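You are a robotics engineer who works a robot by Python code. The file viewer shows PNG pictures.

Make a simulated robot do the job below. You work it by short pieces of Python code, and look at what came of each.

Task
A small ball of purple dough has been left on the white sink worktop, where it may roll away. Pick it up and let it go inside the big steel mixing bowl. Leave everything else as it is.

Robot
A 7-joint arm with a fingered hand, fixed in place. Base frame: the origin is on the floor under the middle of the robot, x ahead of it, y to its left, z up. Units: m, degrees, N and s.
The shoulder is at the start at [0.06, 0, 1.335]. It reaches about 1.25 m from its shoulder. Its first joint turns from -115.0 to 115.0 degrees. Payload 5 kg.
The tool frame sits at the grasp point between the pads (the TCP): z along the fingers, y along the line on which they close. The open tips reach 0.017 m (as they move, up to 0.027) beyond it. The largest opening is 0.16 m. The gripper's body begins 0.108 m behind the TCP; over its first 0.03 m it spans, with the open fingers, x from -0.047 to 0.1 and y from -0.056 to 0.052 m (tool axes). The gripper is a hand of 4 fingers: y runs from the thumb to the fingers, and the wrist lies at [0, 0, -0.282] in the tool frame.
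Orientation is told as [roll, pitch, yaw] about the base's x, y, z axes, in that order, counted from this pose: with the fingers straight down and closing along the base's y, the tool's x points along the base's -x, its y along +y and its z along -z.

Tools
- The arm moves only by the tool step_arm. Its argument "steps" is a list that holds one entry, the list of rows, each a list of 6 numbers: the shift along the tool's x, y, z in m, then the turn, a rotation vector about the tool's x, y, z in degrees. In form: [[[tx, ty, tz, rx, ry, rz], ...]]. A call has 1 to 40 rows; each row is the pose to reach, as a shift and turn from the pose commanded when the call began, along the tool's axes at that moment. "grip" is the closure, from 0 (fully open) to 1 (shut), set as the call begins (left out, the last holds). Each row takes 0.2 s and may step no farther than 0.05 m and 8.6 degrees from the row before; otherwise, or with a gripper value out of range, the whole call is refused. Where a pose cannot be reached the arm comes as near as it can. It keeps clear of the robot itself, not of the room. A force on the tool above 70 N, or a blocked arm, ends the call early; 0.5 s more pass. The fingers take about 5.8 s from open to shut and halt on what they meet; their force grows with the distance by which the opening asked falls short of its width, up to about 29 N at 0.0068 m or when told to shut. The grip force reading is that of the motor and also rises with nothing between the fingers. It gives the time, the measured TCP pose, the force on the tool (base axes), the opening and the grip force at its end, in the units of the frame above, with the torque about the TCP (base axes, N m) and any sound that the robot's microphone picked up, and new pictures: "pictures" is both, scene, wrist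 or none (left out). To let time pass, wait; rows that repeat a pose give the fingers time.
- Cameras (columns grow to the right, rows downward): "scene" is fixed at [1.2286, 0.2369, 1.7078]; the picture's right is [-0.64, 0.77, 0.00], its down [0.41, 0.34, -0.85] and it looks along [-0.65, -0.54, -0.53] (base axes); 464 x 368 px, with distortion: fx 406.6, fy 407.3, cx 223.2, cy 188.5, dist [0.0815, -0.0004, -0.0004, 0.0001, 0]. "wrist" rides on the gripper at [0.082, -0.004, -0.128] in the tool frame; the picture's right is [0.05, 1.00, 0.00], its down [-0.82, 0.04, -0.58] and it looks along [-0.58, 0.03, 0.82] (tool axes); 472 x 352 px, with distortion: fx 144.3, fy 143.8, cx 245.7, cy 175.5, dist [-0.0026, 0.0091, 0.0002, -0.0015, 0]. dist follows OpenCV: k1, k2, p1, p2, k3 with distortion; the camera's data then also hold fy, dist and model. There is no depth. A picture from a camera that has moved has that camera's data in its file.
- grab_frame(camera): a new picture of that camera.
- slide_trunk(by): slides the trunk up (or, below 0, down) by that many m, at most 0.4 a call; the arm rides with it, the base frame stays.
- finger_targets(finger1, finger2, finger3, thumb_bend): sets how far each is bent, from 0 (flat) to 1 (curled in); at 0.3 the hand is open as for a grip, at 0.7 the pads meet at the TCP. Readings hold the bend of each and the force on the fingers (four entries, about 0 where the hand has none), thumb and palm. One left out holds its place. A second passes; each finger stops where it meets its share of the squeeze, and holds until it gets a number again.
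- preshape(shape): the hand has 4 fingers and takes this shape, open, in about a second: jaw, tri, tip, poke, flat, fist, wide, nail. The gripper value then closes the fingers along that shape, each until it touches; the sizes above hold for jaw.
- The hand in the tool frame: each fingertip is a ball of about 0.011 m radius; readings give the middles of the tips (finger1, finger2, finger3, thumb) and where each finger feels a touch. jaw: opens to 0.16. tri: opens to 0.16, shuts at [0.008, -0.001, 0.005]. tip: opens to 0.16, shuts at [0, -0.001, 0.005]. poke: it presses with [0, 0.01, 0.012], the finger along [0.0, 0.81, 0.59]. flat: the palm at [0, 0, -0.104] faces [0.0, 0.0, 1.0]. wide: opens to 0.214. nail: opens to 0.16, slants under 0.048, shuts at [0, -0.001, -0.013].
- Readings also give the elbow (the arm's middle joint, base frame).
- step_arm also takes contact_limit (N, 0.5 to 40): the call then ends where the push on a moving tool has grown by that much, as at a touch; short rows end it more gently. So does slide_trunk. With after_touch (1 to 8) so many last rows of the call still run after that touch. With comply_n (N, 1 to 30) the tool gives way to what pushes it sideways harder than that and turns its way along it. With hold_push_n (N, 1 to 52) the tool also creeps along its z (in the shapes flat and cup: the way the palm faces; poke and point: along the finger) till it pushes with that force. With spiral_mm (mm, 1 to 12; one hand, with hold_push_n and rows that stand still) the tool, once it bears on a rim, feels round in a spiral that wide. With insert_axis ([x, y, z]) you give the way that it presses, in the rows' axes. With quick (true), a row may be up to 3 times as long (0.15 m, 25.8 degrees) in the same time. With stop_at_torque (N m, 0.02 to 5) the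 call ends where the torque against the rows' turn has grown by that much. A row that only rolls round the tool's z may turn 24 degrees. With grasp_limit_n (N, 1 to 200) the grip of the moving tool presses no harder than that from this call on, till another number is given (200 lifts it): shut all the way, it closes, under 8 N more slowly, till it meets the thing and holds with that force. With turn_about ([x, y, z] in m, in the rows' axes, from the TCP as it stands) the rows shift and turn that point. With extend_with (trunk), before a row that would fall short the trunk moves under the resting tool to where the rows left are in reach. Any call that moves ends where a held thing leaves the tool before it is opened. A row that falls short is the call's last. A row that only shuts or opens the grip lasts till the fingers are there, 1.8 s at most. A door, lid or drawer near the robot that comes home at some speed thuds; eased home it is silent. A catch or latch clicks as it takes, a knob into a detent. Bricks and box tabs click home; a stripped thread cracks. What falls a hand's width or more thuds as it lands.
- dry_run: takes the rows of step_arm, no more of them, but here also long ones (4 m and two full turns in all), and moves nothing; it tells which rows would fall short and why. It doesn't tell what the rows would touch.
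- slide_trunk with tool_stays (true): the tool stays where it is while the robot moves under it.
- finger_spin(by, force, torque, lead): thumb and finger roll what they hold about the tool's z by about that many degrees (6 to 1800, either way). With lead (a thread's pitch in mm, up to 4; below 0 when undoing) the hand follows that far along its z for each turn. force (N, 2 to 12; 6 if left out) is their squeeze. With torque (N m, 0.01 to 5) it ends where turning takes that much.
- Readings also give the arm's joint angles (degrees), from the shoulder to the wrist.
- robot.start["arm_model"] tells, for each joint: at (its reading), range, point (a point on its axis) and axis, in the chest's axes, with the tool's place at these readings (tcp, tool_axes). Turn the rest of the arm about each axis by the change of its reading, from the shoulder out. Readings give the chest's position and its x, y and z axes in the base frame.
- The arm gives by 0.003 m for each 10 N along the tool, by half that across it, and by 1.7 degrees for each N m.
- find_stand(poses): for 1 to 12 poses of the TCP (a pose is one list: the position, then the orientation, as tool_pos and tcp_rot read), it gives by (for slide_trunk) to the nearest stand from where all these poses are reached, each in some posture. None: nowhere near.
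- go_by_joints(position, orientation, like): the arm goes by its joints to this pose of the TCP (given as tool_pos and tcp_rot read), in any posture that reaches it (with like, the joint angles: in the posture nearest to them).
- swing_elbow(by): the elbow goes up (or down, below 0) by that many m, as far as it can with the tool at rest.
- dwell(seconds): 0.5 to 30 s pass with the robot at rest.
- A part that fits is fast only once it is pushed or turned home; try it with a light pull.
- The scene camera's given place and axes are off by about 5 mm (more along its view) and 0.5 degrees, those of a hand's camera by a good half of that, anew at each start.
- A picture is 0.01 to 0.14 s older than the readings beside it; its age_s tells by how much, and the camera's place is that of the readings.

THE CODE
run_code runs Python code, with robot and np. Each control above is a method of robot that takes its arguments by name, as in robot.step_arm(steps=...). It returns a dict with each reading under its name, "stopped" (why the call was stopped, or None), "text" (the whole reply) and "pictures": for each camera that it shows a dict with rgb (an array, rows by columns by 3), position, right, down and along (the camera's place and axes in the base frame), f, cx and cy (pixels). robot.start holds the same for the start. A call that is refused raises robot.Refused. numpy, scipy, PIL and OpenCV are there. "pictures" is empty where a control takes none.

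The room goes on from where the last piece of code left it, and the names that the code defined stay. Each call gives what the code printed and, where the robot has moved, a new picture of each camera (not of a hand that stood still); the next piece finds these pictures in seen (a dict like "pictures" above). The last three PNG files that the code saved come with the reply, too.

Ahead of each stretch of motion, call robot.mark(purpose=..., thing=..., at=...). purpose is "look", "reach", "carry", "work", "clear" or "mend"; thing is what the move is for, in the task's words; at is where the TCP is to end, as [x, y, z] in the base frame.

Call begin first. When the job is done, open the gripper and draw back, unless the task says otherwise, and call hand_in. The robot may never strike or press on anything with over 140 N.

Request:
begin()

```text
The code runs in /workdir/runs/start0.
time_s: 0.0
tool_pos: [0.6595, 0.1429, 1.258]
tcp_rot: [0.0, 0.0, 0.0]
force: [0.1, -0.6, 0.0]
ft_torque: [0.02, 0.0, 0.02]
grip_width: 0.1599
finger_force: 0.1
shape: jaw
bend: [0.3, 0.3, 0.3, 0.3]
finger forces: [0.0, 0.0, 0.0, 0.0, 0.0, 0.1]
fingertips: [[0.0298, 0.09, 0.0071], [-0.0002, 0.0908, 0.0071], [-0.0292, 0.0905, 0.0065], [0.0005, -0.0921, 0.0034]]
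joint angles: [-19.0, 21.6, -6.9, 105.7, 3.2, 52.9, -79.3]
elbow: [0.2716, 0.067, 1.7824]
trunk travel left (down, up): [-0.69, 0.3]
chest position: [-0.0005, 0.0007, 1.3357]
chest axes: [[1.0, 0.0, -0.0001], [0.0, 1.0, -0.0001], [0.0001, 0.0001, 1.0]]
at 0 s; pictures: scene, wrist
```

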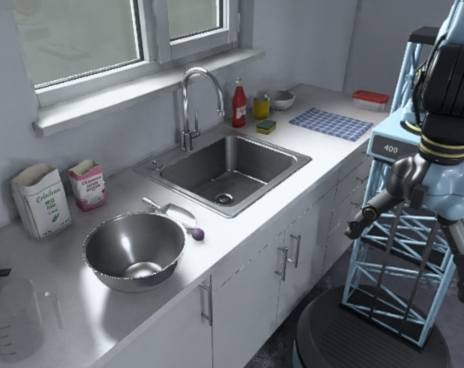

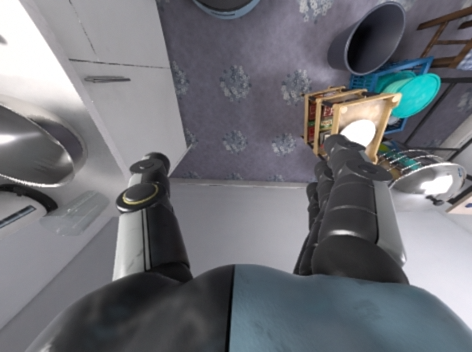

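```python
from PIL import Image
import cv2
s=robot.start
print(s.keys())
for k,v in s['pictures'].items():
    print(k,{a:(b if a!='rgb' else b.shape) for a,b in v.items()})
print(s['arm_model'])
sc=s['pictures']['scene']['rgb']; wr=s['pictures']['wrist']['rgb']
Image.fromarray(sc).resize((1392,1104),Image.BICUBIC).save('a.png')
Image.fromarray(sc[180:300,70:240]).resize((1360,960),Image.BICUBIC).save('b.png')
Image.fromarray(wr).resize((1416,1056),Image.BICUBIC).save('c.png')
```

```text
dict_keys(['stopped', 'text', 'time_s', 'tool_pos', 'tcp_rot', 'force', 'ft_torque', 'grip_width', 'finger_force', 'shape', 'bend', 'finger forces', 'fingertips', 'joint angles', 'elbow', 'trunk travel left (down, up)', 'chest position', 'chest axes', 'pictures', 'arm_model'])
scene {'position': array([1.2286, 0.2369, 1.7078]), 'right': array([-0.6424,  0.7664,  0.    ]), 'down': array([ 0.4094,  0.3432, -0.8453]), 'along': array([-0.6479, -0.543 , -0.5342]), 'f': 406.6, 'cx': 223.2, 'cy': 188.5, 'fy': 407.3, 'dist': array([ 0.0815, -0.0004, -0.0004,  0.0001,  0.    ]), 'model': 'radial', 'age_s': 0.038, 'rgb': (368, 464, 3)}
wrist {'position': array([0.5795, 0.1384, 1.3868]), 'right': array([-4.990e-02,  9.988e-01, -2.000e-04]), 'down': array([0.8156, 0.0409, 0.5772]), 'along': array([ 0.5764,  0.0286, -0.8166]), 'f': 144.3, 'cx': 245.7, 'cy': 175.5, 'fy': 143.8, 'dist': array([-0.0026,  0.0091,  0.0002, -0.0015,  0.    ]), 'model': 'radial', 'age_s': 0.015, 'rgb': (352, 472, 3)}
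{'at': [-18.98, 21.61, -6.87, 105.69, 3.17, 52.9, -79.31], 'range': [[-112.0, 112.0], [-18.0, 155.0], [-147.0, 147.0], [2.0, 147.0], [-164.0, 164.0], [-115.0, 115.0], [-172.0, 172.0]], 'point': [[0.0599, -0.0002, -0.0999], [0.0599, -0.0002, 0.0001], [0.112, 0.0177, 0.1393], [0.2731, 0.0676, 0.4484], [0.4138, 0.0966, 0.3939], [0.6594, 0.1429, 0.2048], [0.6594, 0.1429, 0.1348]], 'axis': [[0.0001, 0.0001, -1.0], [-0.3252, 0.9456, 0.0001], [0.3482, 0.1196, 0.9298], [-0.2177, 0.975, -0.0439], [0.7837, 0.1478, -0.6033], [-0.1852, 0.9827, 0.0001], [-0.0001, 0.0001, -1.0]], 'slides': [False, False, False, False, False, False, False], 'tcp': [0.6593, 0.1429, -0.0769], 'tool_axes': [[-1.0, 0.0003, 0.0001], [0.0003, 1.0, 0.0001], [-0.0001, 0.0001, -1.0]]}
at 0 s; pictures: a.png, b.png, c.png
```

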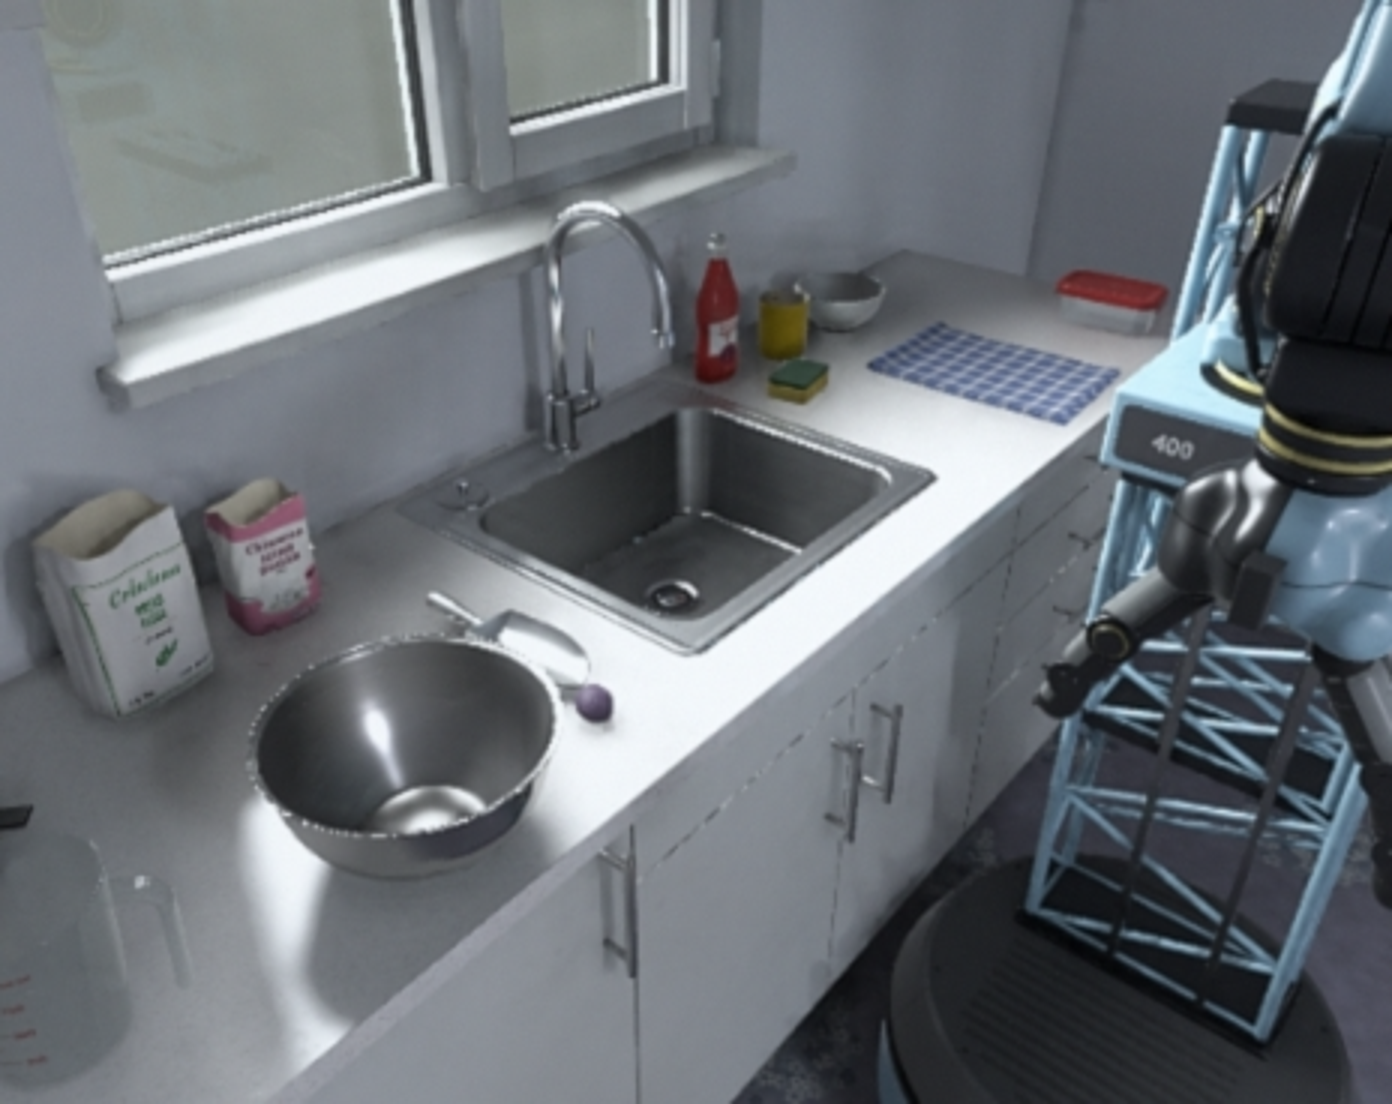

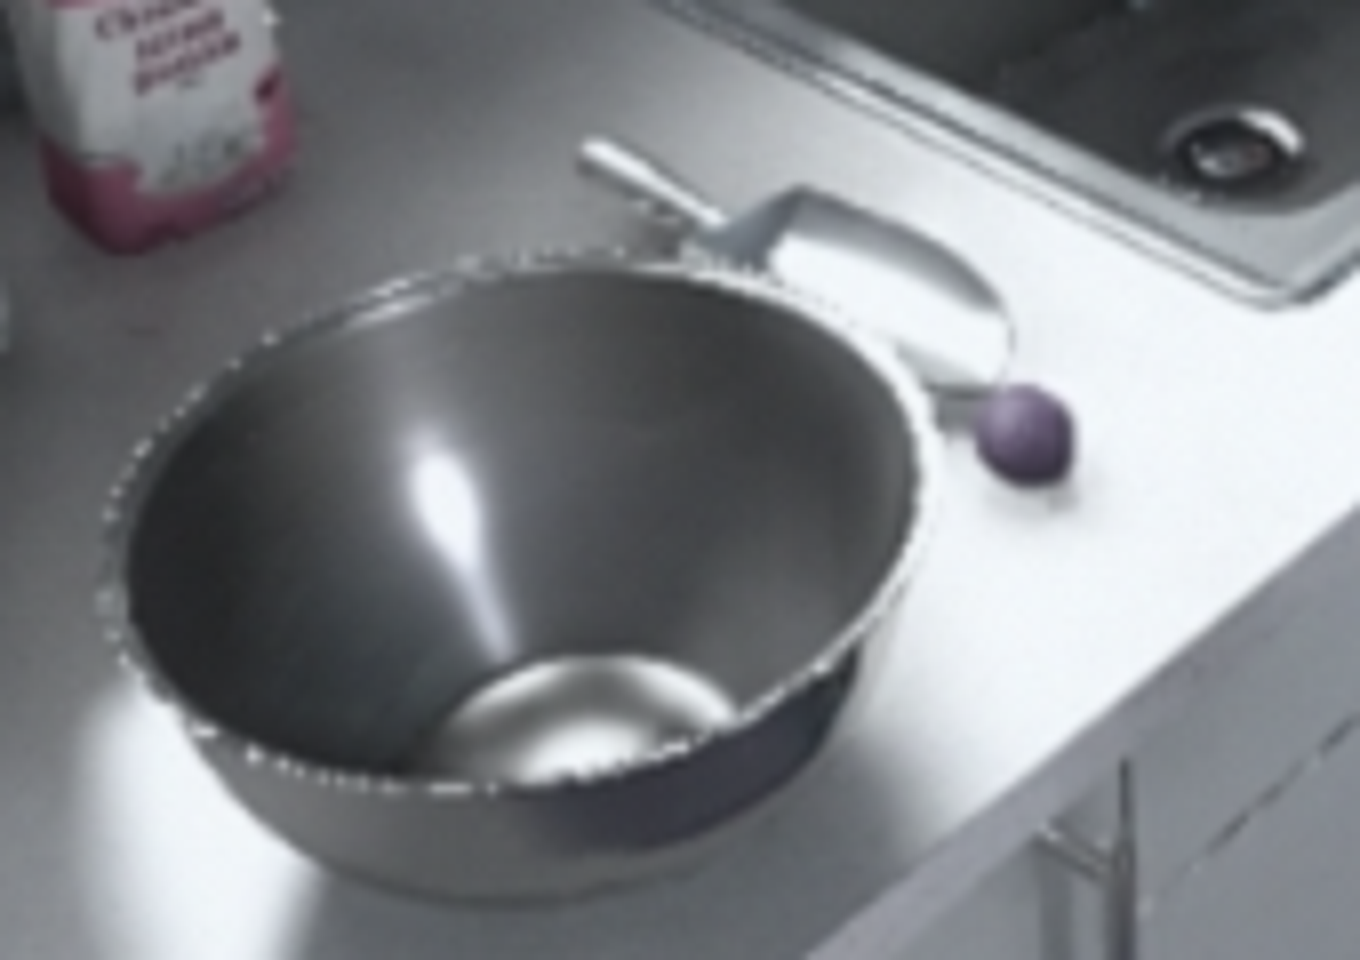

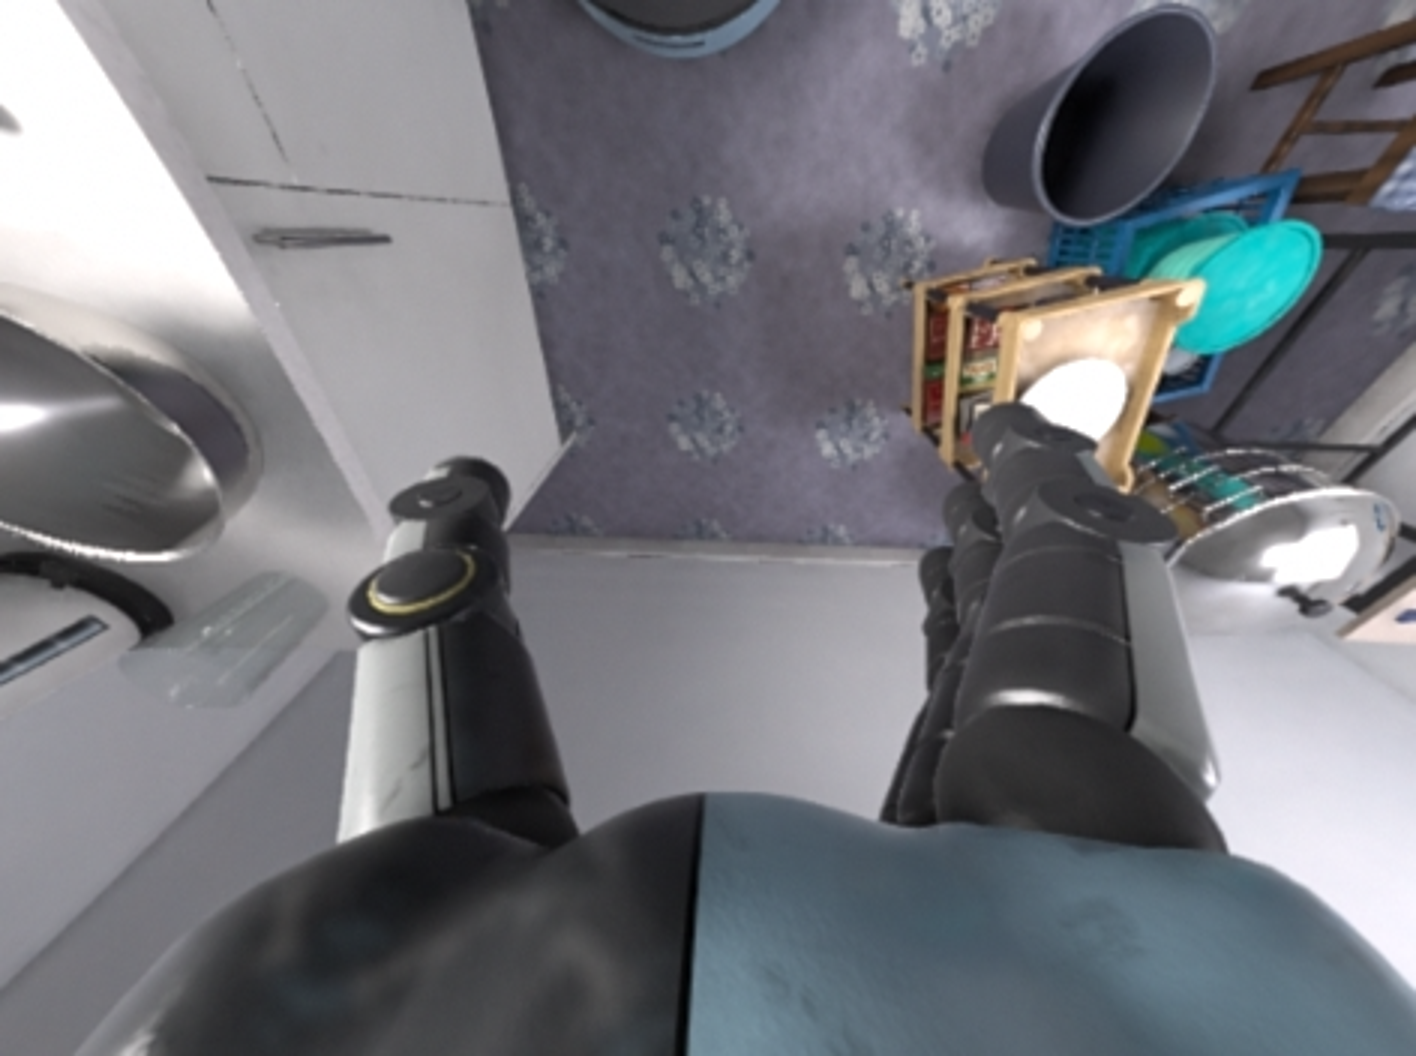

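```python
def avg(cam,n=6):
    ps=[robot.grab_frame(camera=cam)['pictures'][cam] for _ in range(n)]
    p=dict(ps[-1]); p['rgb']=np.mean([q['rgb'].astype(float) for q in ps],0).round().astype(np.uint8); return p
def Kd(p): return np.array([[p['f'],0,p['cx']],[0,p['fy'],p['cy']],[0,0,1.]]),np.array(p['dist'],float)
def Rm(p): return np.array([p['right'],p['down'],p['along']],float)
def ray(p,u,v):
    K,d=Kd(p); x=cv2.undistortPoints(np.array([[[u,v]]],float),K,d)[0,0]
    r=Rm(p).T@np.array([x[0],x[1],1]); return np.array(p['position'],float),r/np.linalg.norm(r)
def proj(p,X):
    K,d=Kd(p); X=np.atleast_2d(X).astype(float); c=(X-p['position'])@Rm(p).T
    return cv2.projectPoints(c,np.zeros(3),np.zeros(3),K,d)[0][:,0]
def onz(p,u,v,z):
    o,r=ray(p,u,v); return o+r*(z-o[2])/r[2]
def tri(rs):
    A=0;b=0
    for o,r in rs:
        M=np.eye(3)-np.outer(r,r); A=A+M; b=b+M@o
    X=np.linalg.solve(A,b)
    return X,[np.linalg.norm(np.cross(X-o,r)) for o,r in rs]
def crop(p,x0,y0,x1,y1,k,name,gain=1):
    im=p['rgb'][y0:y1,x0:x1]
    Image.fromarray(im).resize(((x1-x0)*k,(y1-y0)*k),Image.BICUBIC).save(name)
S0=avg('scene'); W0=avg('wrist')
np.set_printoptions(precision=4,suppress=True)
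t=lambda a,b:((a+.5)/3-.5,(b+.5)/3-.5)
print('gap top',tri([ray(S0,*t(633,826)),ray(W0,*t(207,179))]))
print('handle top',tri([ray(S0,*t(630,852)),ray(W0,*t(254,238))]))
print('handle bot',tri([ray(S0,*t(632,975)),ray(W0,*t(390,239))]))
for z in (.85,.9,.92,.95): print(z,onz(S0,197.8,233.8,z+.017))
crop(S0,180,215,215,250,24,'a.png'); crop(W0,0,0,120,200,6,'b.png')
```

```text
gap top (array([ 0.5793, -0.3564,  0.8547]), [np.float64(0.0020225520468386093), np.float64(0.0020225520468386154)])
handle top (array([ 0.6209, -0.3235,  0.8748]), [np.float64(0.0031076789654226147), np.float64(0.0031076789654227725)])
handle bot (array([ 0.6224, -0.3189,  0.7017]), [np.float64(0.0037635220241881004), np.float64(0.003763522024188122)])
0.85 [ 0.4758 -0.503   0.867 ]
0.9 [ 0.5206 -0.459   0.917 ]
0.92 [ 0.5385 -0.4414  0.937 ]
0.95 [ 0.5654 -0.415   0.967 ]
at 0 s; pictures: a.png, b.png
```

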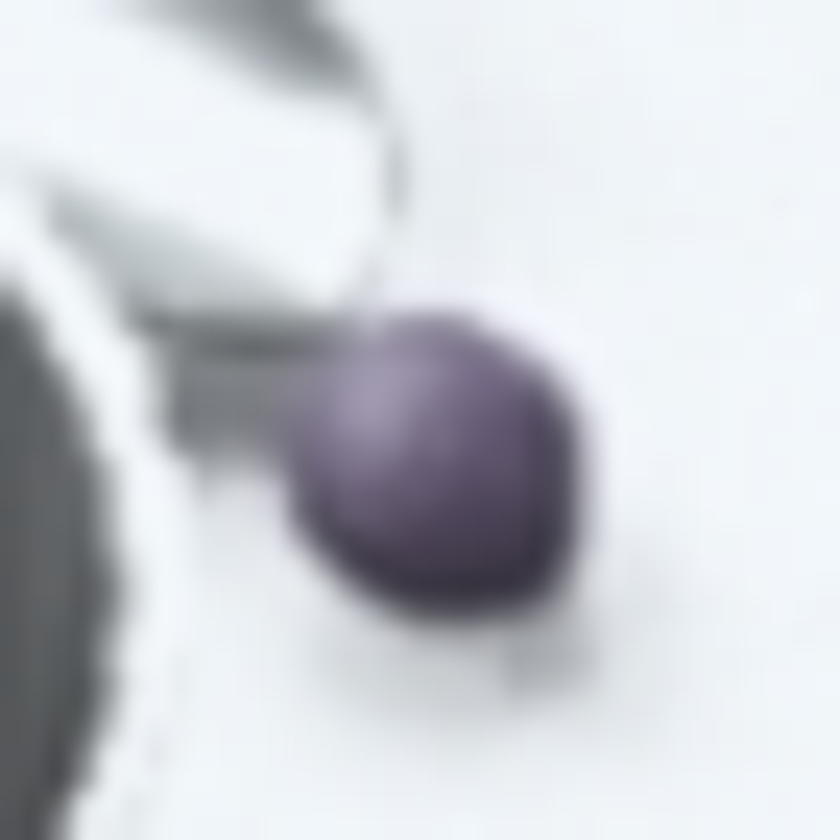

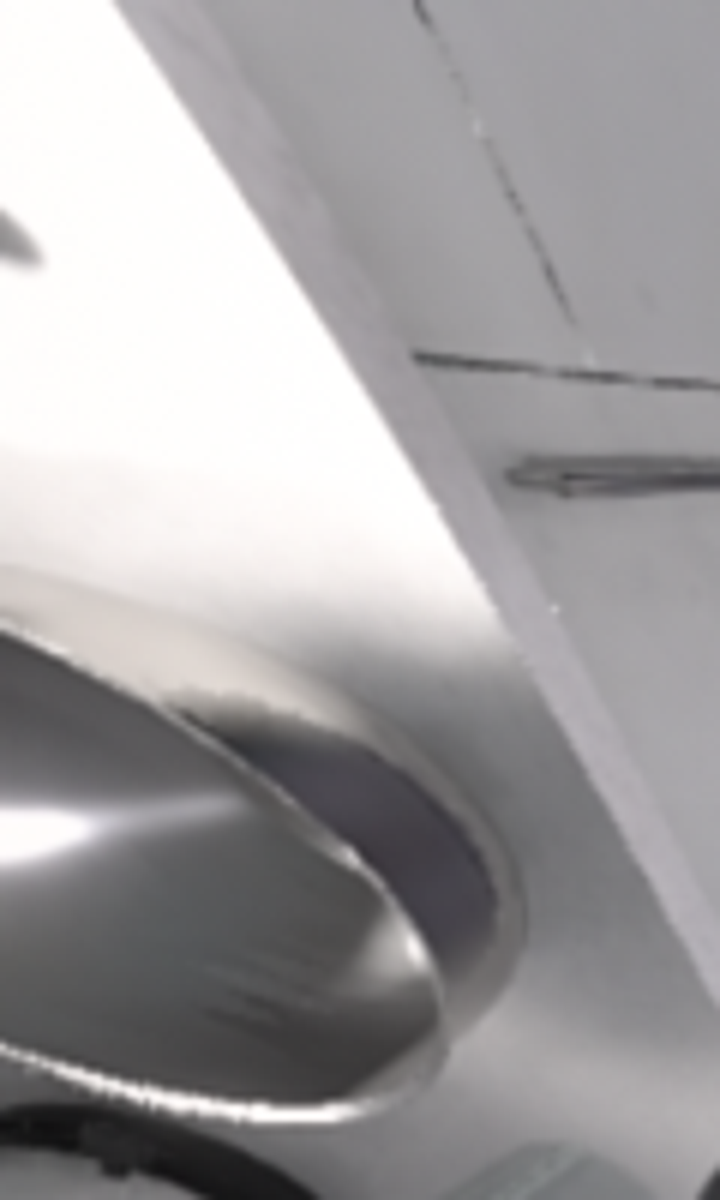

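```python
from scipy.optimize import least_squares
b8=lambda a,b:(70+(a+.5)/8-.5,180+(b+.5)/8-.5)
w6=lambda a,b:((a+.5)/6-.5,(b+.5)/6-.5)
rimS=[b8(*q) for q in [(110,600),(120,510),(200,395),(270,335),(380,292),(470,263),(610,252),(740,268),(850,330),(915,400),(935,470),(910,560),(825,665),(690,742),(560,778),(450,790),(330,775),(205,733),(128,665)]]
rimW=[w6(*q) for q in [(0,622),(100,668),(200,735),(345,855),(410,940),(443,1020),(430,1075),(350,1112),(270,1113),(150,1097),(0,1048)]]
def rimres(x,obs):
    out=[]
    for p,pts in obs:
        for u,v in pts:
            X=onz(p,u,v,x[2]); out.append(np.hypot(*(X[:2]-x[:2]))-x[3])
    return out
r=least_squares(rimres,[.7,-.45,1.0,.13],args=([(S0,rimS),(W0,rimW)],)); print(r.x,np.round(r.fun,4))
for z in (.88,.9,.92,.94,.96):
    print(z,[onz(W0,*w6(*q),z)[:2] for q in [(115,0),(435,505),(715,1010)]],[onz(S0,*b8(*q),z)[:2] for q in [(1358,500),(935,850)]],onz(S0,*t(1100,420),z)[:2])
    print('   ball',onz(S0,197.7,234,z+.018),'shadow',onz(S0,202.5,242,z),onz(W0,5,42,z),'scoop',onz(S0,196,222,z+.01),onz(S0,194,228,z+.005))
```

```text
[ 0.7564 -0.4457  1.0439  0.129 ] [-0.0024 -0.0024 -0.0005  0.0042  0.0013  0.0043  0.0032  0.0032 -0.0031
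 -0.0028 -0.0025 -0.0035 -0.002  -0.0016 -0.0018 -0.0012 -0.0027 -0.0012
 -0.0004 -0.004   0.0002 -0.0003  0.0025  0.0037  0.007   0.008   0.0046
  0.0006 -0.0014 -0.0089]
0.88 [array([ 0.4881, -0.3634]), array([ 0.6345, -0.3639]), array([ 0.9249, -0.3679])] [array([ 0.4337, -0.363 ]), array([ 0.6737, -0.3603])] [-0.5262 -0.3675]
   ball [ 0.5045 -0.4752  0.898 ] shadow [ 0.508  -0.4521  0.88  ] [ 0.5616 -0.4567  0.88  ] scoop [ 0.4546 -0.5299  0.89  ] [ 0.4778 -0.5173  0.885 ]
0.9 [array([ 0.4917, -0.3436]), array([ 0.6324, -0.344 ]), array([ 0.9113, -0.3479])] [array([ 0.4529, -0.3485]), array([ 0.6871, -0.3459])] [-0.4838 -0.3529]
   ball [ 0.5224 -0.4576  0.918 ] shadow [ 0.5254 -0.4355  0.9   ] [ 0.5623 -0.4333  0.9   ] scoop [ 0.4736 -0.5111  0.91  ] [ 0.4961 -0.499   0.905 ]
0.92 [array([ 0.4953, -0.3238]), array([ 0.6302, -0.3242]), array([ 0.8976, -0.3279])] [array([ 0.4721, -0.334 ]), array([ 0.7005, -0.3314])] [-0.4414 -0.3383]
   ball [ 0.5403 -0.4401  0.938 ] shadow [ 0.5428 -0.4188  0.92  ] [ 0.563  -0.4098  0.92  ] scoop [ 0.4925 -0.4924  0.93  ] [ 0.5143 -0.4806  0.925 ]
0.94 [array([ 0.4989, -0.304 ]), array([ 0.628 , -0.3044]), array([ 0.884, -0.308])] [array([ 0.4913, -0.3195]), array([ 0.714, -0.317])] [-0.399  -0.3237]
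   ball [ 0.5582 -0.4225  0.958 ] shadow [ 0.5602 -0.4022  0.94  ] [ 0.5637 -0.3863  0.94  ] scoop [ 0.5114 -0.4736  0.95  ] [ 0.5326 -0.4623  0.945 ]
0.96 [array([ 0.5025, -0.2842]), array([ 0.6258, -0.2846]), array([ 0.8704, -0.288 ])] [array([ 0.5105, -0.3051]), array([ 0.7274, -0.3026])] [-0.3566 -0.3091]
   ball [ 0.5761 -0.4049  0.978 ] shadow [ 0.5776 -0.3856  0.96  ] [ 0.5645 -0.3628  0.96  ] scoop [ 0.5303 -0.4549  0.97  ] [ 0.5508 -0.444   0.965 ]
at 0 s; pictures: none, as the robot has not moved
```

```python
from scipy.spatial.transform import Rotation as Rot, Slerp
R0=np.diag([-1.,1,-1])
def Rof(rpy): return Rot.from_euler('xyz',rpy,degrees=True).as_matrix()@R0
cmd={'p':np.array(s['tool_pos'],float),'R':Rof([0,0,0])}
def torows(Ps,Rs):
    return [[float(x) for x in np.r_[cmd['R'].T@(p-cmd['p']),Rot.from_matrix(cmd['R'].T@R).as_rotvec(degrees=True)]] for p,R in zip(Ps,Rs)]
def bez(ctrl,rpy,n):
    C=[cmd['p']]+[np.array(c,float) for c in ctrl]
    tt=np.linspace(0,1,400)[:,None]; Q=[np.tile(c,(400,1)) for c in C]
    while len(Q)>1: Q=[a*(1-tt)+b*tt for a,b in zip(Q,Q[1:])]
    Q=Q[0]; L=np.r_[0,np.cumsum(np.linalg.norm(np.diff(Q,axis=0),axis=1))]
    u=np.arange(1,n+1)/n; e=u*u*(3-2*u)
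    Ps=np.stack([np.interp(e*L[-1],L,Q[:,i]) for i in range(3)],1)
    Rs=Slerp([0,1],Rot.from_matrix([cmd['R'],Rof(rpy)]))(np.clip(e,0,1)).as_matrix()
    return Ps,Rs
def go(Ps,Rs,**k):
    r=robot.step_arm(steps=[torows(Ps,Rs)],**k)
    if r['stopped']: cmd['p']=np.array(r['tool_pos']);cmd['R']=Rof(r['tcp_rot'])
    else: cmd['p']=Ps[-1].copy();cmd['R']=Rs[-1].copy()
    print(r['text']); return r
Ps,Rs=bez([[0.55,-0.33,1.22],[0.535,-0.435,1.07]],[0,0,20],21)
print(np.linalg.norm(np.diff(Ps,axis=0),axis=1).max())
print(robot.dry_run(steps=[torows(Ps,Rs)])['text'])
print(robot.dry_run(steps=[torows(list(Ps)+[np.array([.54,-.44,.93]),np.array([.54,-.44,1.1]),np.array([.755,-.445,1.1]),np.array([.755,-.445,.96])],list(Rs)+[Rof([0,0,30])]*4)])['text'])
```

```text
0.0453686785776798
every row is in reach
fingertips at the last pose, as now bent (base frame): [[0.476, -0.36, 1.063], [0.504, -0.35, 1.063], [0.532, -0.34, 1.063], [0.566, -0.521, 1.066]]
every row is in reach
fingertips at the last pose, as now bent (base frame): [[0.684, -0.382, 0.953], [0.71, -0.367, 0.953], [0.736, -0.352, 0.953], [0.801, -0.525, 0.956]]
at 0 s; pictures: scene, wrist
```

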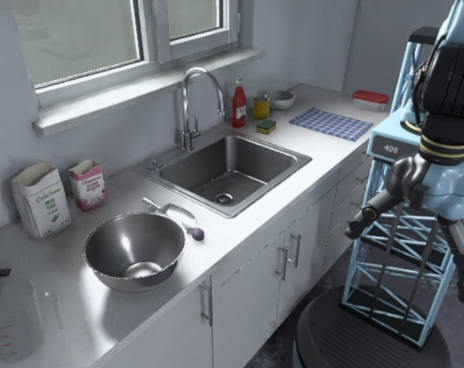

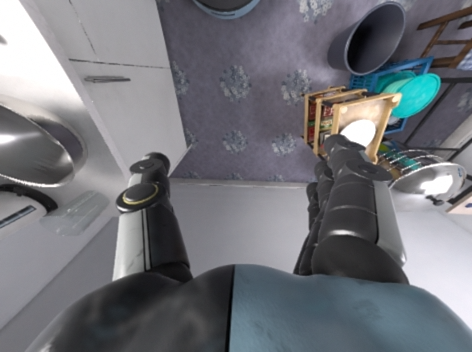

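```python
robot.mark(purpose='reach',thing='ball of purple dough',at=[0.535,-0.435,1.07])
r=go(Ps,Rs,grip=0.5)
S1=avg('scene'); W1=avg('wrist')
crop(W1,0,0,472,352,3,'a.png'); crop(S1,70,100,300,300,5,'b.png')
```

```text
time_s: 4.8
tool_pos: [0.536, -0.435, 1.0705]
tcp_rot: [0.0, 0.0, 19.9]
force: [0.5, 0.2, -0.4]
ft_torque: [-0.01, 0.02, 0.0]
grip_width: 0.0796
finger_force: 0.0
shape: jaw
bend: [0.5, 0.5, 0.5, 0.5]
finger forces: [0.0, 0.1, 0.0, 0.0, 0.1, 0.0]
fingertips: [[0.0297, 0.0503, 0.0056], [0.0, 0.0499, 0.0057], [-0.0303, 0.0499, 0.0065], [-0.0001, -0.0524, 0.004]]
joint angles: [37.8, 38.1, -6.0, 106.6, 6.4, 35.6, -157.7]
elbow: [0.3262, -0.2134, 1.6997]
joints allow a turn about the tool's z of: [360.0, -70.0]
trunk travel left (down, up): [-0.69, 0.3]
chest position: [-0.0005, 0.0002, 1.3361]
chest axes: [[1.0, 0.0, -0.0001], [0.0, 1.0, 0.0002], [0.0001, -0.0002, 1.0]]
at 5 s; pictures: scene, wrist, a.png, b.png
```

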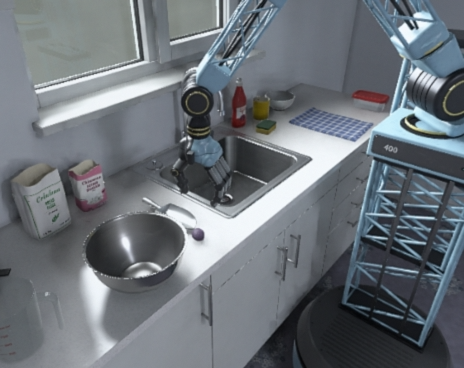

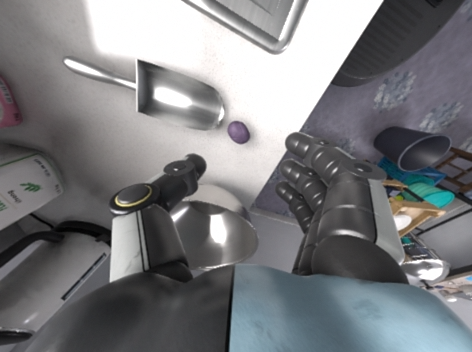

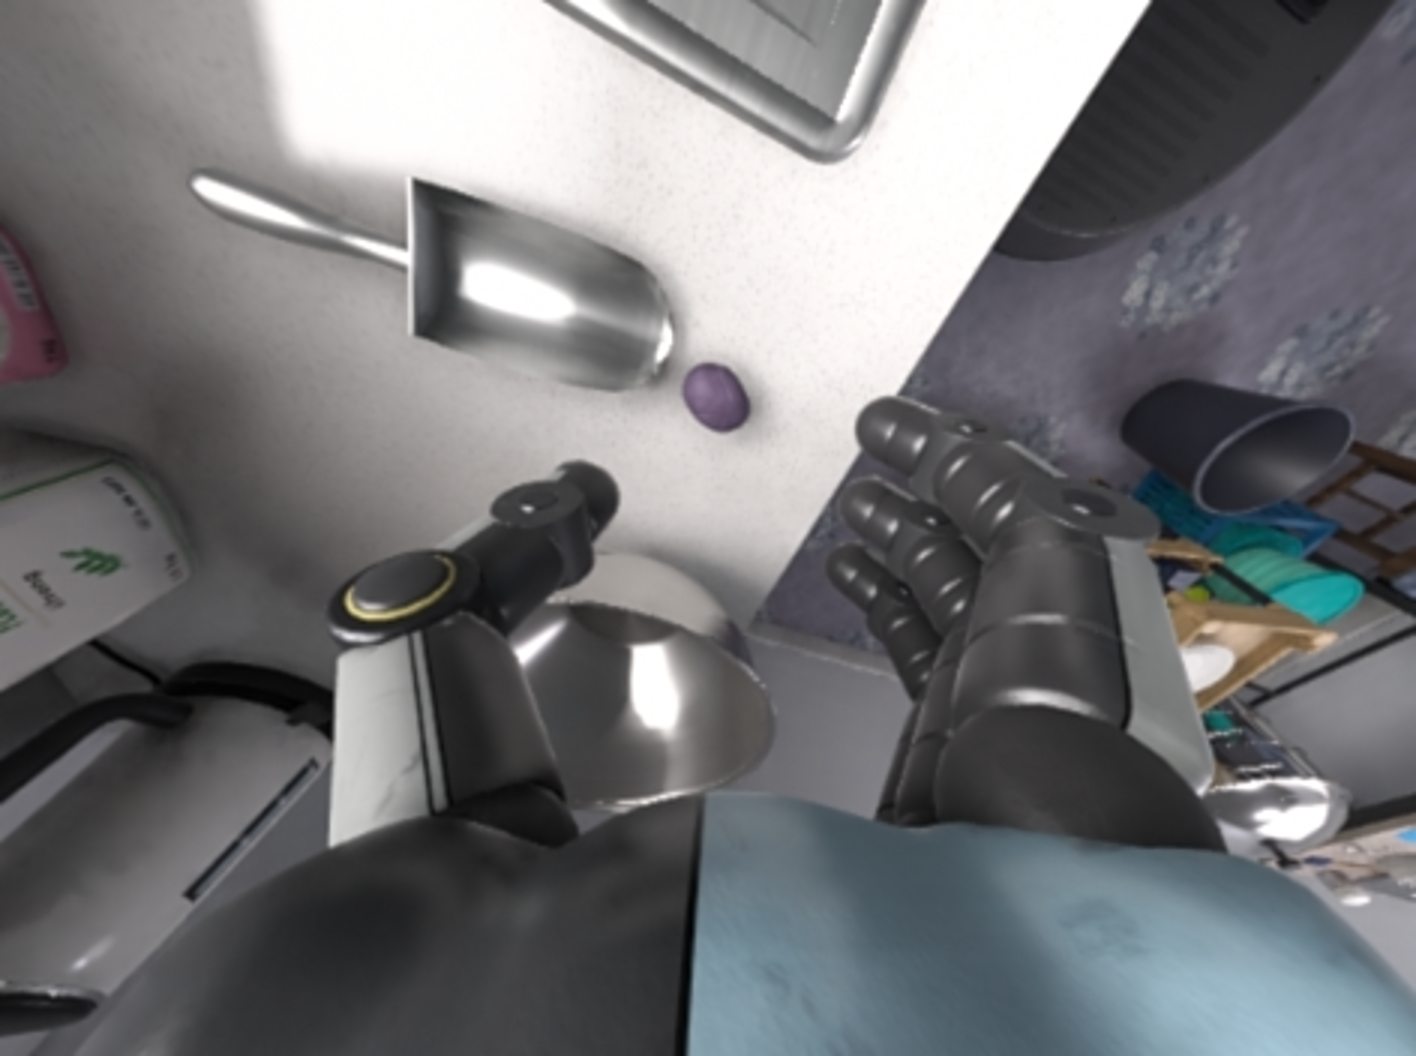

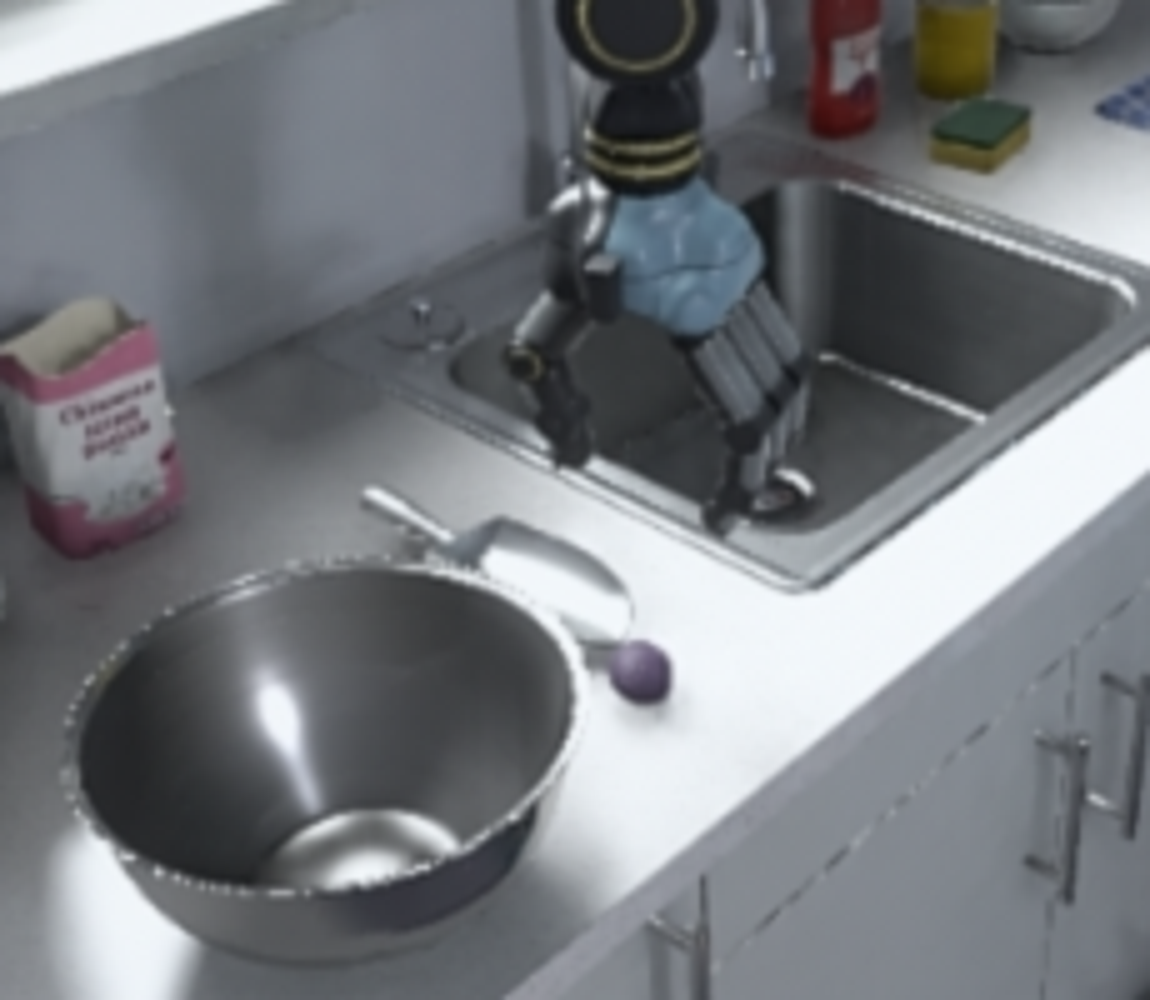

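```python
def ballfit(p,box):
    x0,y0,x1,y1=box;k=8
    im=cv2.resize(p['rgb'][y0:y1,x0:x1],None,fx=k,fy=k,interpolation=cv2.INTER_CUBIC).astype(float)
    m=((im[...,2]+im[...,0])/2-im[...,1]>7)&(im[...,1]<150)
    c=max(cv2.findContours(m.astype(np.uint8),0,1)[0],key=cv2.contourArea)
    (u,v),(a,b),an=cv2.fitEllipse(cv2.convexHull(c))
    return x0+(u+.5)/k-.5,y0+(v+.5)/k-.5,a/k,b/k,an
bw=ballfit(W1,(220,110,260,150)); bs=ballfit(S1,(185,222,212,248)); print(bw,bs)
B,e=tri([ray(W1,*bw[:2]),ray(S1,197.7,234)]); print(B,e)
d=(B-W1['position'])@W1['along']; print('size',bw[2]*d/144,bw[3]*d/144)
print('sink corner',tri([ray(W1,*t(832,162)),ray(S0,*b8(1280,308))]))
print('scoop handle',tri([ray(W1,*t(198,182)),ray(S0,*b8(590,152))]))
print('scoop corner',tri([ray(W1,*t(411,179)),ray(S0,*b8(800,188))]))
for z in (.89,.9,.91,.92): print(z,[onz(W1,*t(*q),z)[:2] for q in [(1150,0),(993,250),(790,570)]])
# fingertip check
Rt=Rof(r['tcp_rot']); tips=np.array(r['fingertips'])@Rt.T+r['tool_pos']
print(proj(W1,tips)*3+1, (proj(S1,tips)-[70,100]+.5)*5)
rimW1=[t(*q) for q in [(560,602),(620,610),(680,630),(740,668),(768,705),(772,740),(750,770),(700,792),(640,804),(580,806)]]
rr=least_squares(rimres,[.7,-.45,1.0,.13],args=([(S0,rimS),(W0,rimW),(W1,rimW1)],)); print(rr.x,np.round(rr.fun,3))
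def top(p,z,cx,cy,h,name,n=1000):
    xs=np.linspace(cx+h,cx-h,n); ys=np.linspace(cy+h,cy-h,n)
    X,Y=np.meshgrid(xs,ys,indexing='ij'); uv=proj(p,np.c_[X.ravel(),Y.ravel(),np.full(n*n,z)]).astype(np.float32).reshape(n,n,2)
    im=cv2.remap(p['rgb'],uv[...,0],uv[...,1],cv2.INTER_CUBIC)
    for g in np.arange(-2,2,.02):
        i=int((cx+h-g)/(2*h)*n); j=int((cy+h-g)/(2*h)*n)
        if 0<=i<n: cv2.line(im,(0,i),(n,i),(0,160,0),1); cv2.putText(im,'%.2f'%g,(0,i),0,.5,(255,0,0),1)
        if 0<=j<n: cv2.line(im,(j,0),(j,n),(0,160,0),1); cv2.putText(im,'%.2f'%g,(j,15),0,.5,(255,0,0),1)
    Image.fromarray(im).save(name)
top(W1,B[2],B[0],B[1],.12,'a.png')
```

```text
(238.06130409240723, 131.8923110961914, 20.128494262695312, 25.75150489807129, 139.9884490966797) (197.53632068634033, 233.79114246368408, 11.351849555969238, 13.147319793701172, 116.5428695678711)
[ 0.5434 -0.4424  0.9393] [np.float64(0.003922196920004005), np.float64(0.00392219692000388)]
size 0.03654773259753018 0.04675755189214396
sink corner (array([ 0.4159, -0.4282,  0.9302]), [np.float64(0.008321305246111967), np.float64(0.00832130524611198)])
scoop handle (array([ 0.5404, -0.6815,  0.9609]), [np.float64(0.001918867747590786), np.float64(0.0019188677475908578)])
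scoop corner (array([ 0.5021, -0.5997,  0.9605]), [np.float64(0.00016969302410456085), np.float64(0.00016969302410474856)])
0.89 [array([ 0.3135, -0.322 ]), array([ 0.4139, -0.3195]), array([ 0.6889, -0.317 ])]
0.9 [array([ 0.3183, -0.3267]), array([ 0.4154, -0.3243]), array([ 0.6815, -0.3218])]
0.91 [array([ 0.3231, -0.3314]), array([ 0.4169, -0.329 ]), array([ 0.6742, -0.3266])]
0.92 [array([ 0.3278, -0.336 ]), array([ 0.4185, -0.3338]), array([ 0.6668, -0.3315])]
[[895.8356 426.2316]
 [873.4383 502.8686]
 [855.6785 564.5571]
 [589.968  493.0213]] [[746.5673 486.249 ]
 [727.3113 513.6806]
 [707.5402 544.0462]
 [561.3093 476.9869]]
[ 0.757  -0.4522  1.0394  0.1279] [-0.005 -0.004 -0.001  0.004  0.003  0.007  0.007  0.008  0.003  0.003
  0.003  0.002  0.002  0.001 -0.001 -0.001 -0.003 -0.003 -0.003 -0.003
  0.001  0.001  0.004  0.006  0.01   0.011  0.009  0.005  0.003 -0.004
 -0.009 -0.009 -0.008 -0.007 -0.004 -0.001 -0.002 -0.009 -0.01  -0.006]
at 5 s; pictures: a.png
```

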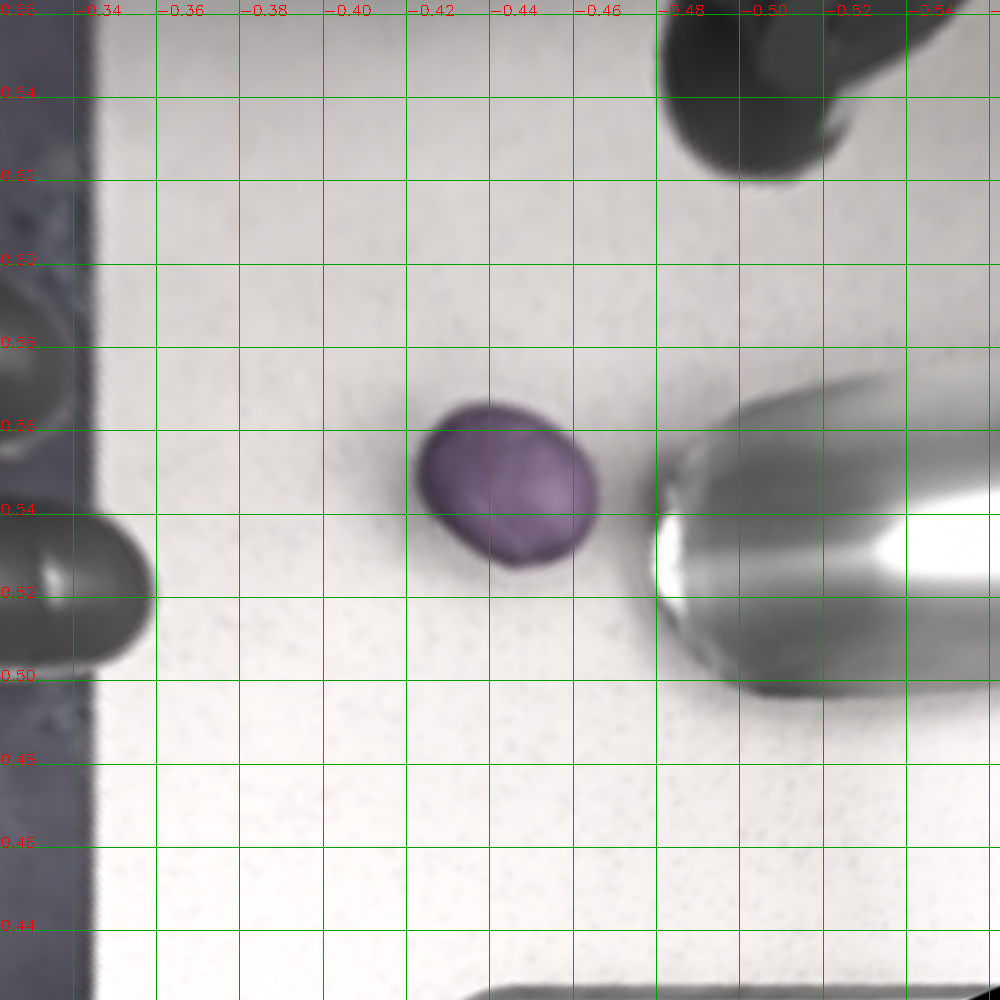

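```python
def over(p,box,k,pts,rad,name):
    x0,y0,x1,y1=box
    im=cv2.resize(p['rgb'][y0:y1,x0:x1],None,fx=k,fy=k,interpolation=cv2.INTER_CUBIC)
    im=(255*(im/255.)**.7).astype(np.uint8)
    for X in pts:
        u,v=proj(p,X)[0]; d=(X-p['position'])@p['along']
        c=(int((u-x0+.5)*k),int((v-y0+.5)*k)); cv2.circle(im,c,int(rad/d*p['f']*k),(255,0,0),1); print(name,c)
    Image.fromarray(im).save(name)
over(S1,(165,150,240,215),14,tips,.011,'a.png'); over(W1,(170,120,330,210),8,tips,.011,'b.png')
tips0=np.array(s['fingertips'])@Rof(s['tcp_rot']).T+s['tool_pos']
over(S0,(335,195,395,250),14,tips0[3:],.011,'c.png')
```

```text
a.png (760, 661)
a.png (706, 738)
a.png (651, 823)
a.png (241, 635)
b.png (1030, 177)
b.png (970, 382)
b.png (923, 546)
b.png (214, 356)
c.png (242, 610)
at 5 s; pictures: a.png, b.png, c.png
```

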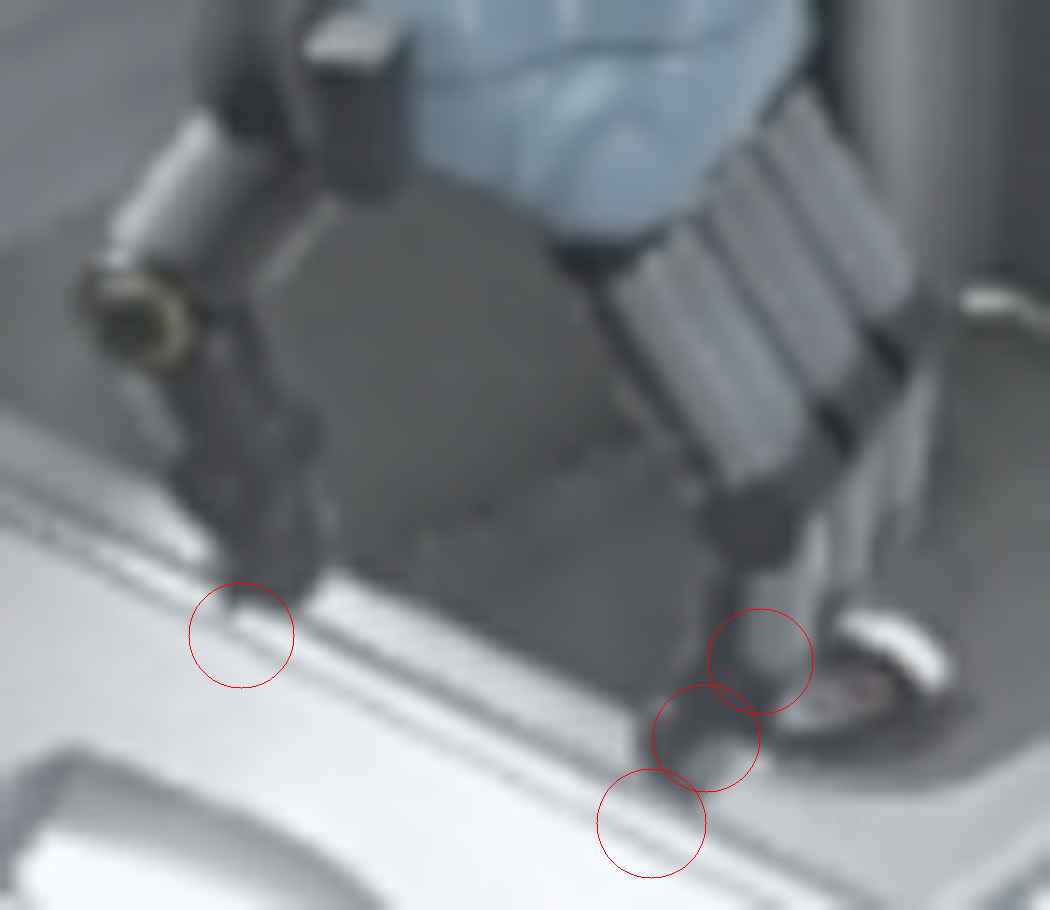

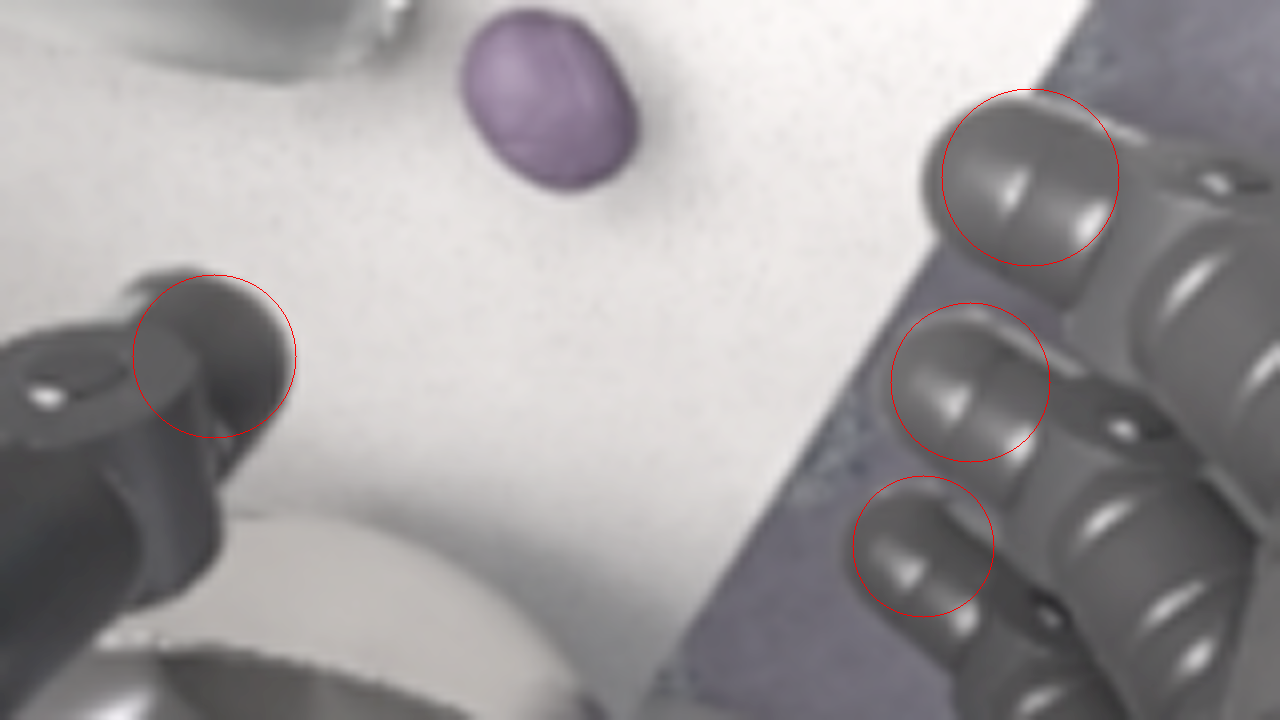

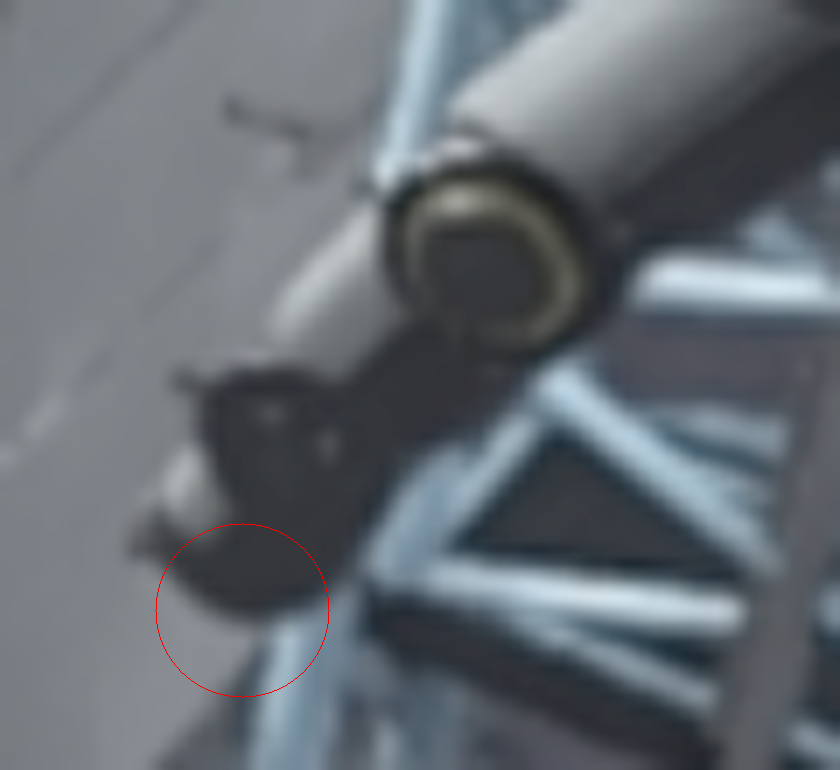

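```python
def adj(p,x):
    q=dict(p); R=Rm(p); q['position']=np.array(p['position'])+R.T@x[:3]
    R2=Rot.from_rotvec(x[3:6]).as_matrix()@R; q['right'],q['down'],q['along']=R2; return q
cv=lambda x0,y0,k,a,b:np.array([x0+a/k-.5,y0+b/k-.5])
def allres(x):
    S=adj(S0,x[:6]); A=adj(W0,x[6:12]); W=adj(W1,x[6:12]); o=[]
    o+=list(x[:3]/.006)+list(x[3:6]/.009)+list(x[6:9]/.003)+list(x[9:12]/.005)
    for X,uv in [(tips[3],cv(165,150,14,272,558)),(tips[2],cv(165,150,14,685,745)),(tips0[3],cv(335,195,14,262,535))]: o+=list((proj(S,X)[0]-uv)/.6)
    for X,q in zip(tips,[(1014,183),(960,385),(916,551),(205,357)]): o+=list((proj(W,X)[0]-cv(170,120,8,*q))/.8)
    for (p1,u1),(p2,u2),sg in [((W,(238.3,131.9)),(S,(197.7,234)),.0007),((W,t(832,162)),(S,b8(1280,308)),.005),((W,t(198,182)),(S,b8(590,152)),.002),((W,t(411,179)),(S,b8(800,188)),.0015),((A,t(390,239)),(S,t(632,975)),.003),((A,t(254,238)),(S,t(630,852)),.003)]:
        (a,ra),(b,rb)=ray(p1,*u1),ray(p2,*u2); n=np.cross(ra,rb); o.append((a-b)@n/np.linalg.norm(n)/2/sg)
    o+=list(np.array(rimres(x[12:16],[(S,rimS),(A,rimW),(W,rimW1)]))/.004)
    for p,qs in [(W,[t(*q) for q in [(1150,0),(993,250),(790,570)]]),(A,[w6(*q) for q in [(115,0),(435,505),(715,1010)]]),(S,[b8(1358,500),b8(935,850)])]:
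        for q in qs: X=onz(p,*q,x[16]); o.append((X[1]-x[17]-x[18]*(X[0]-.55))/.003)
    return o
f=least_squares(allres,np.r_[np.zeros(12),rr.x,.91,-.33,0],x_scale=.01); x=f.x; print(x,f.cost)
Sa=adj(S0,x[:6]); Wa=adj(W1,x[6:12])
B,e=tri([ray(Wa,238.3,131.9),ray(Sa,197.7,234)]); print('ball',B,e)
d=(B-Wa['position'])@Wa['along']; print('size',bw[2]*d/144,bw[3]*d/144)
print('sink corner',tri([ray(Wa,*t(832,162)),ray(Sa,*b8(1280,308))]))
top(Wa,B[2],B[0],B[1],.1,'a.png')
def intool(p,uv,xx):
    o,rr_=ray(p,*uv); o=Rt.T@(o-r['tool_pos']); rr_=Rt.T@rr_; return o+rr_*(xx-o[0])/rr_[0]
print('thumb knuckle',intool(Wa,t(400,590),.014),intool(Sa,cv(165,150,14,137,317),-.014))
print('finger knuckle',intool(Sa,cv(165,150,14,750,525),-.043))
```

```text
[ 0.0014  0.0003 -0.0023  0.0129  0.007   0.0008  0.0007 -0.0008 -0.0003
  0.0023 -0.0048 -0.0016  0.7678 -0.4473  1.0329  0.1269  0.9122 -0.3278
  0.0012] 12.9385360491792
ball [ 0.5504 -0.4416  0.9221] [np.float64(7.804832446659894e-05), np.float64(7.804832446657565e-05)]
size 0.03906462144021143 0.049977548108171316
sink corner (array([ 0.4169, -0.4287,  0.9107]), [np.float64(0.001690586293917644), np.float64(0.0016905862939177766)])
thumb knuckle [ 0.014  -0.0714 -0.0604] [-0.014  -0.0725 -0.0578]
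finger knuckle [-0.043   0.0695 -0.0577]
at 5 s; pictures: a.png
```

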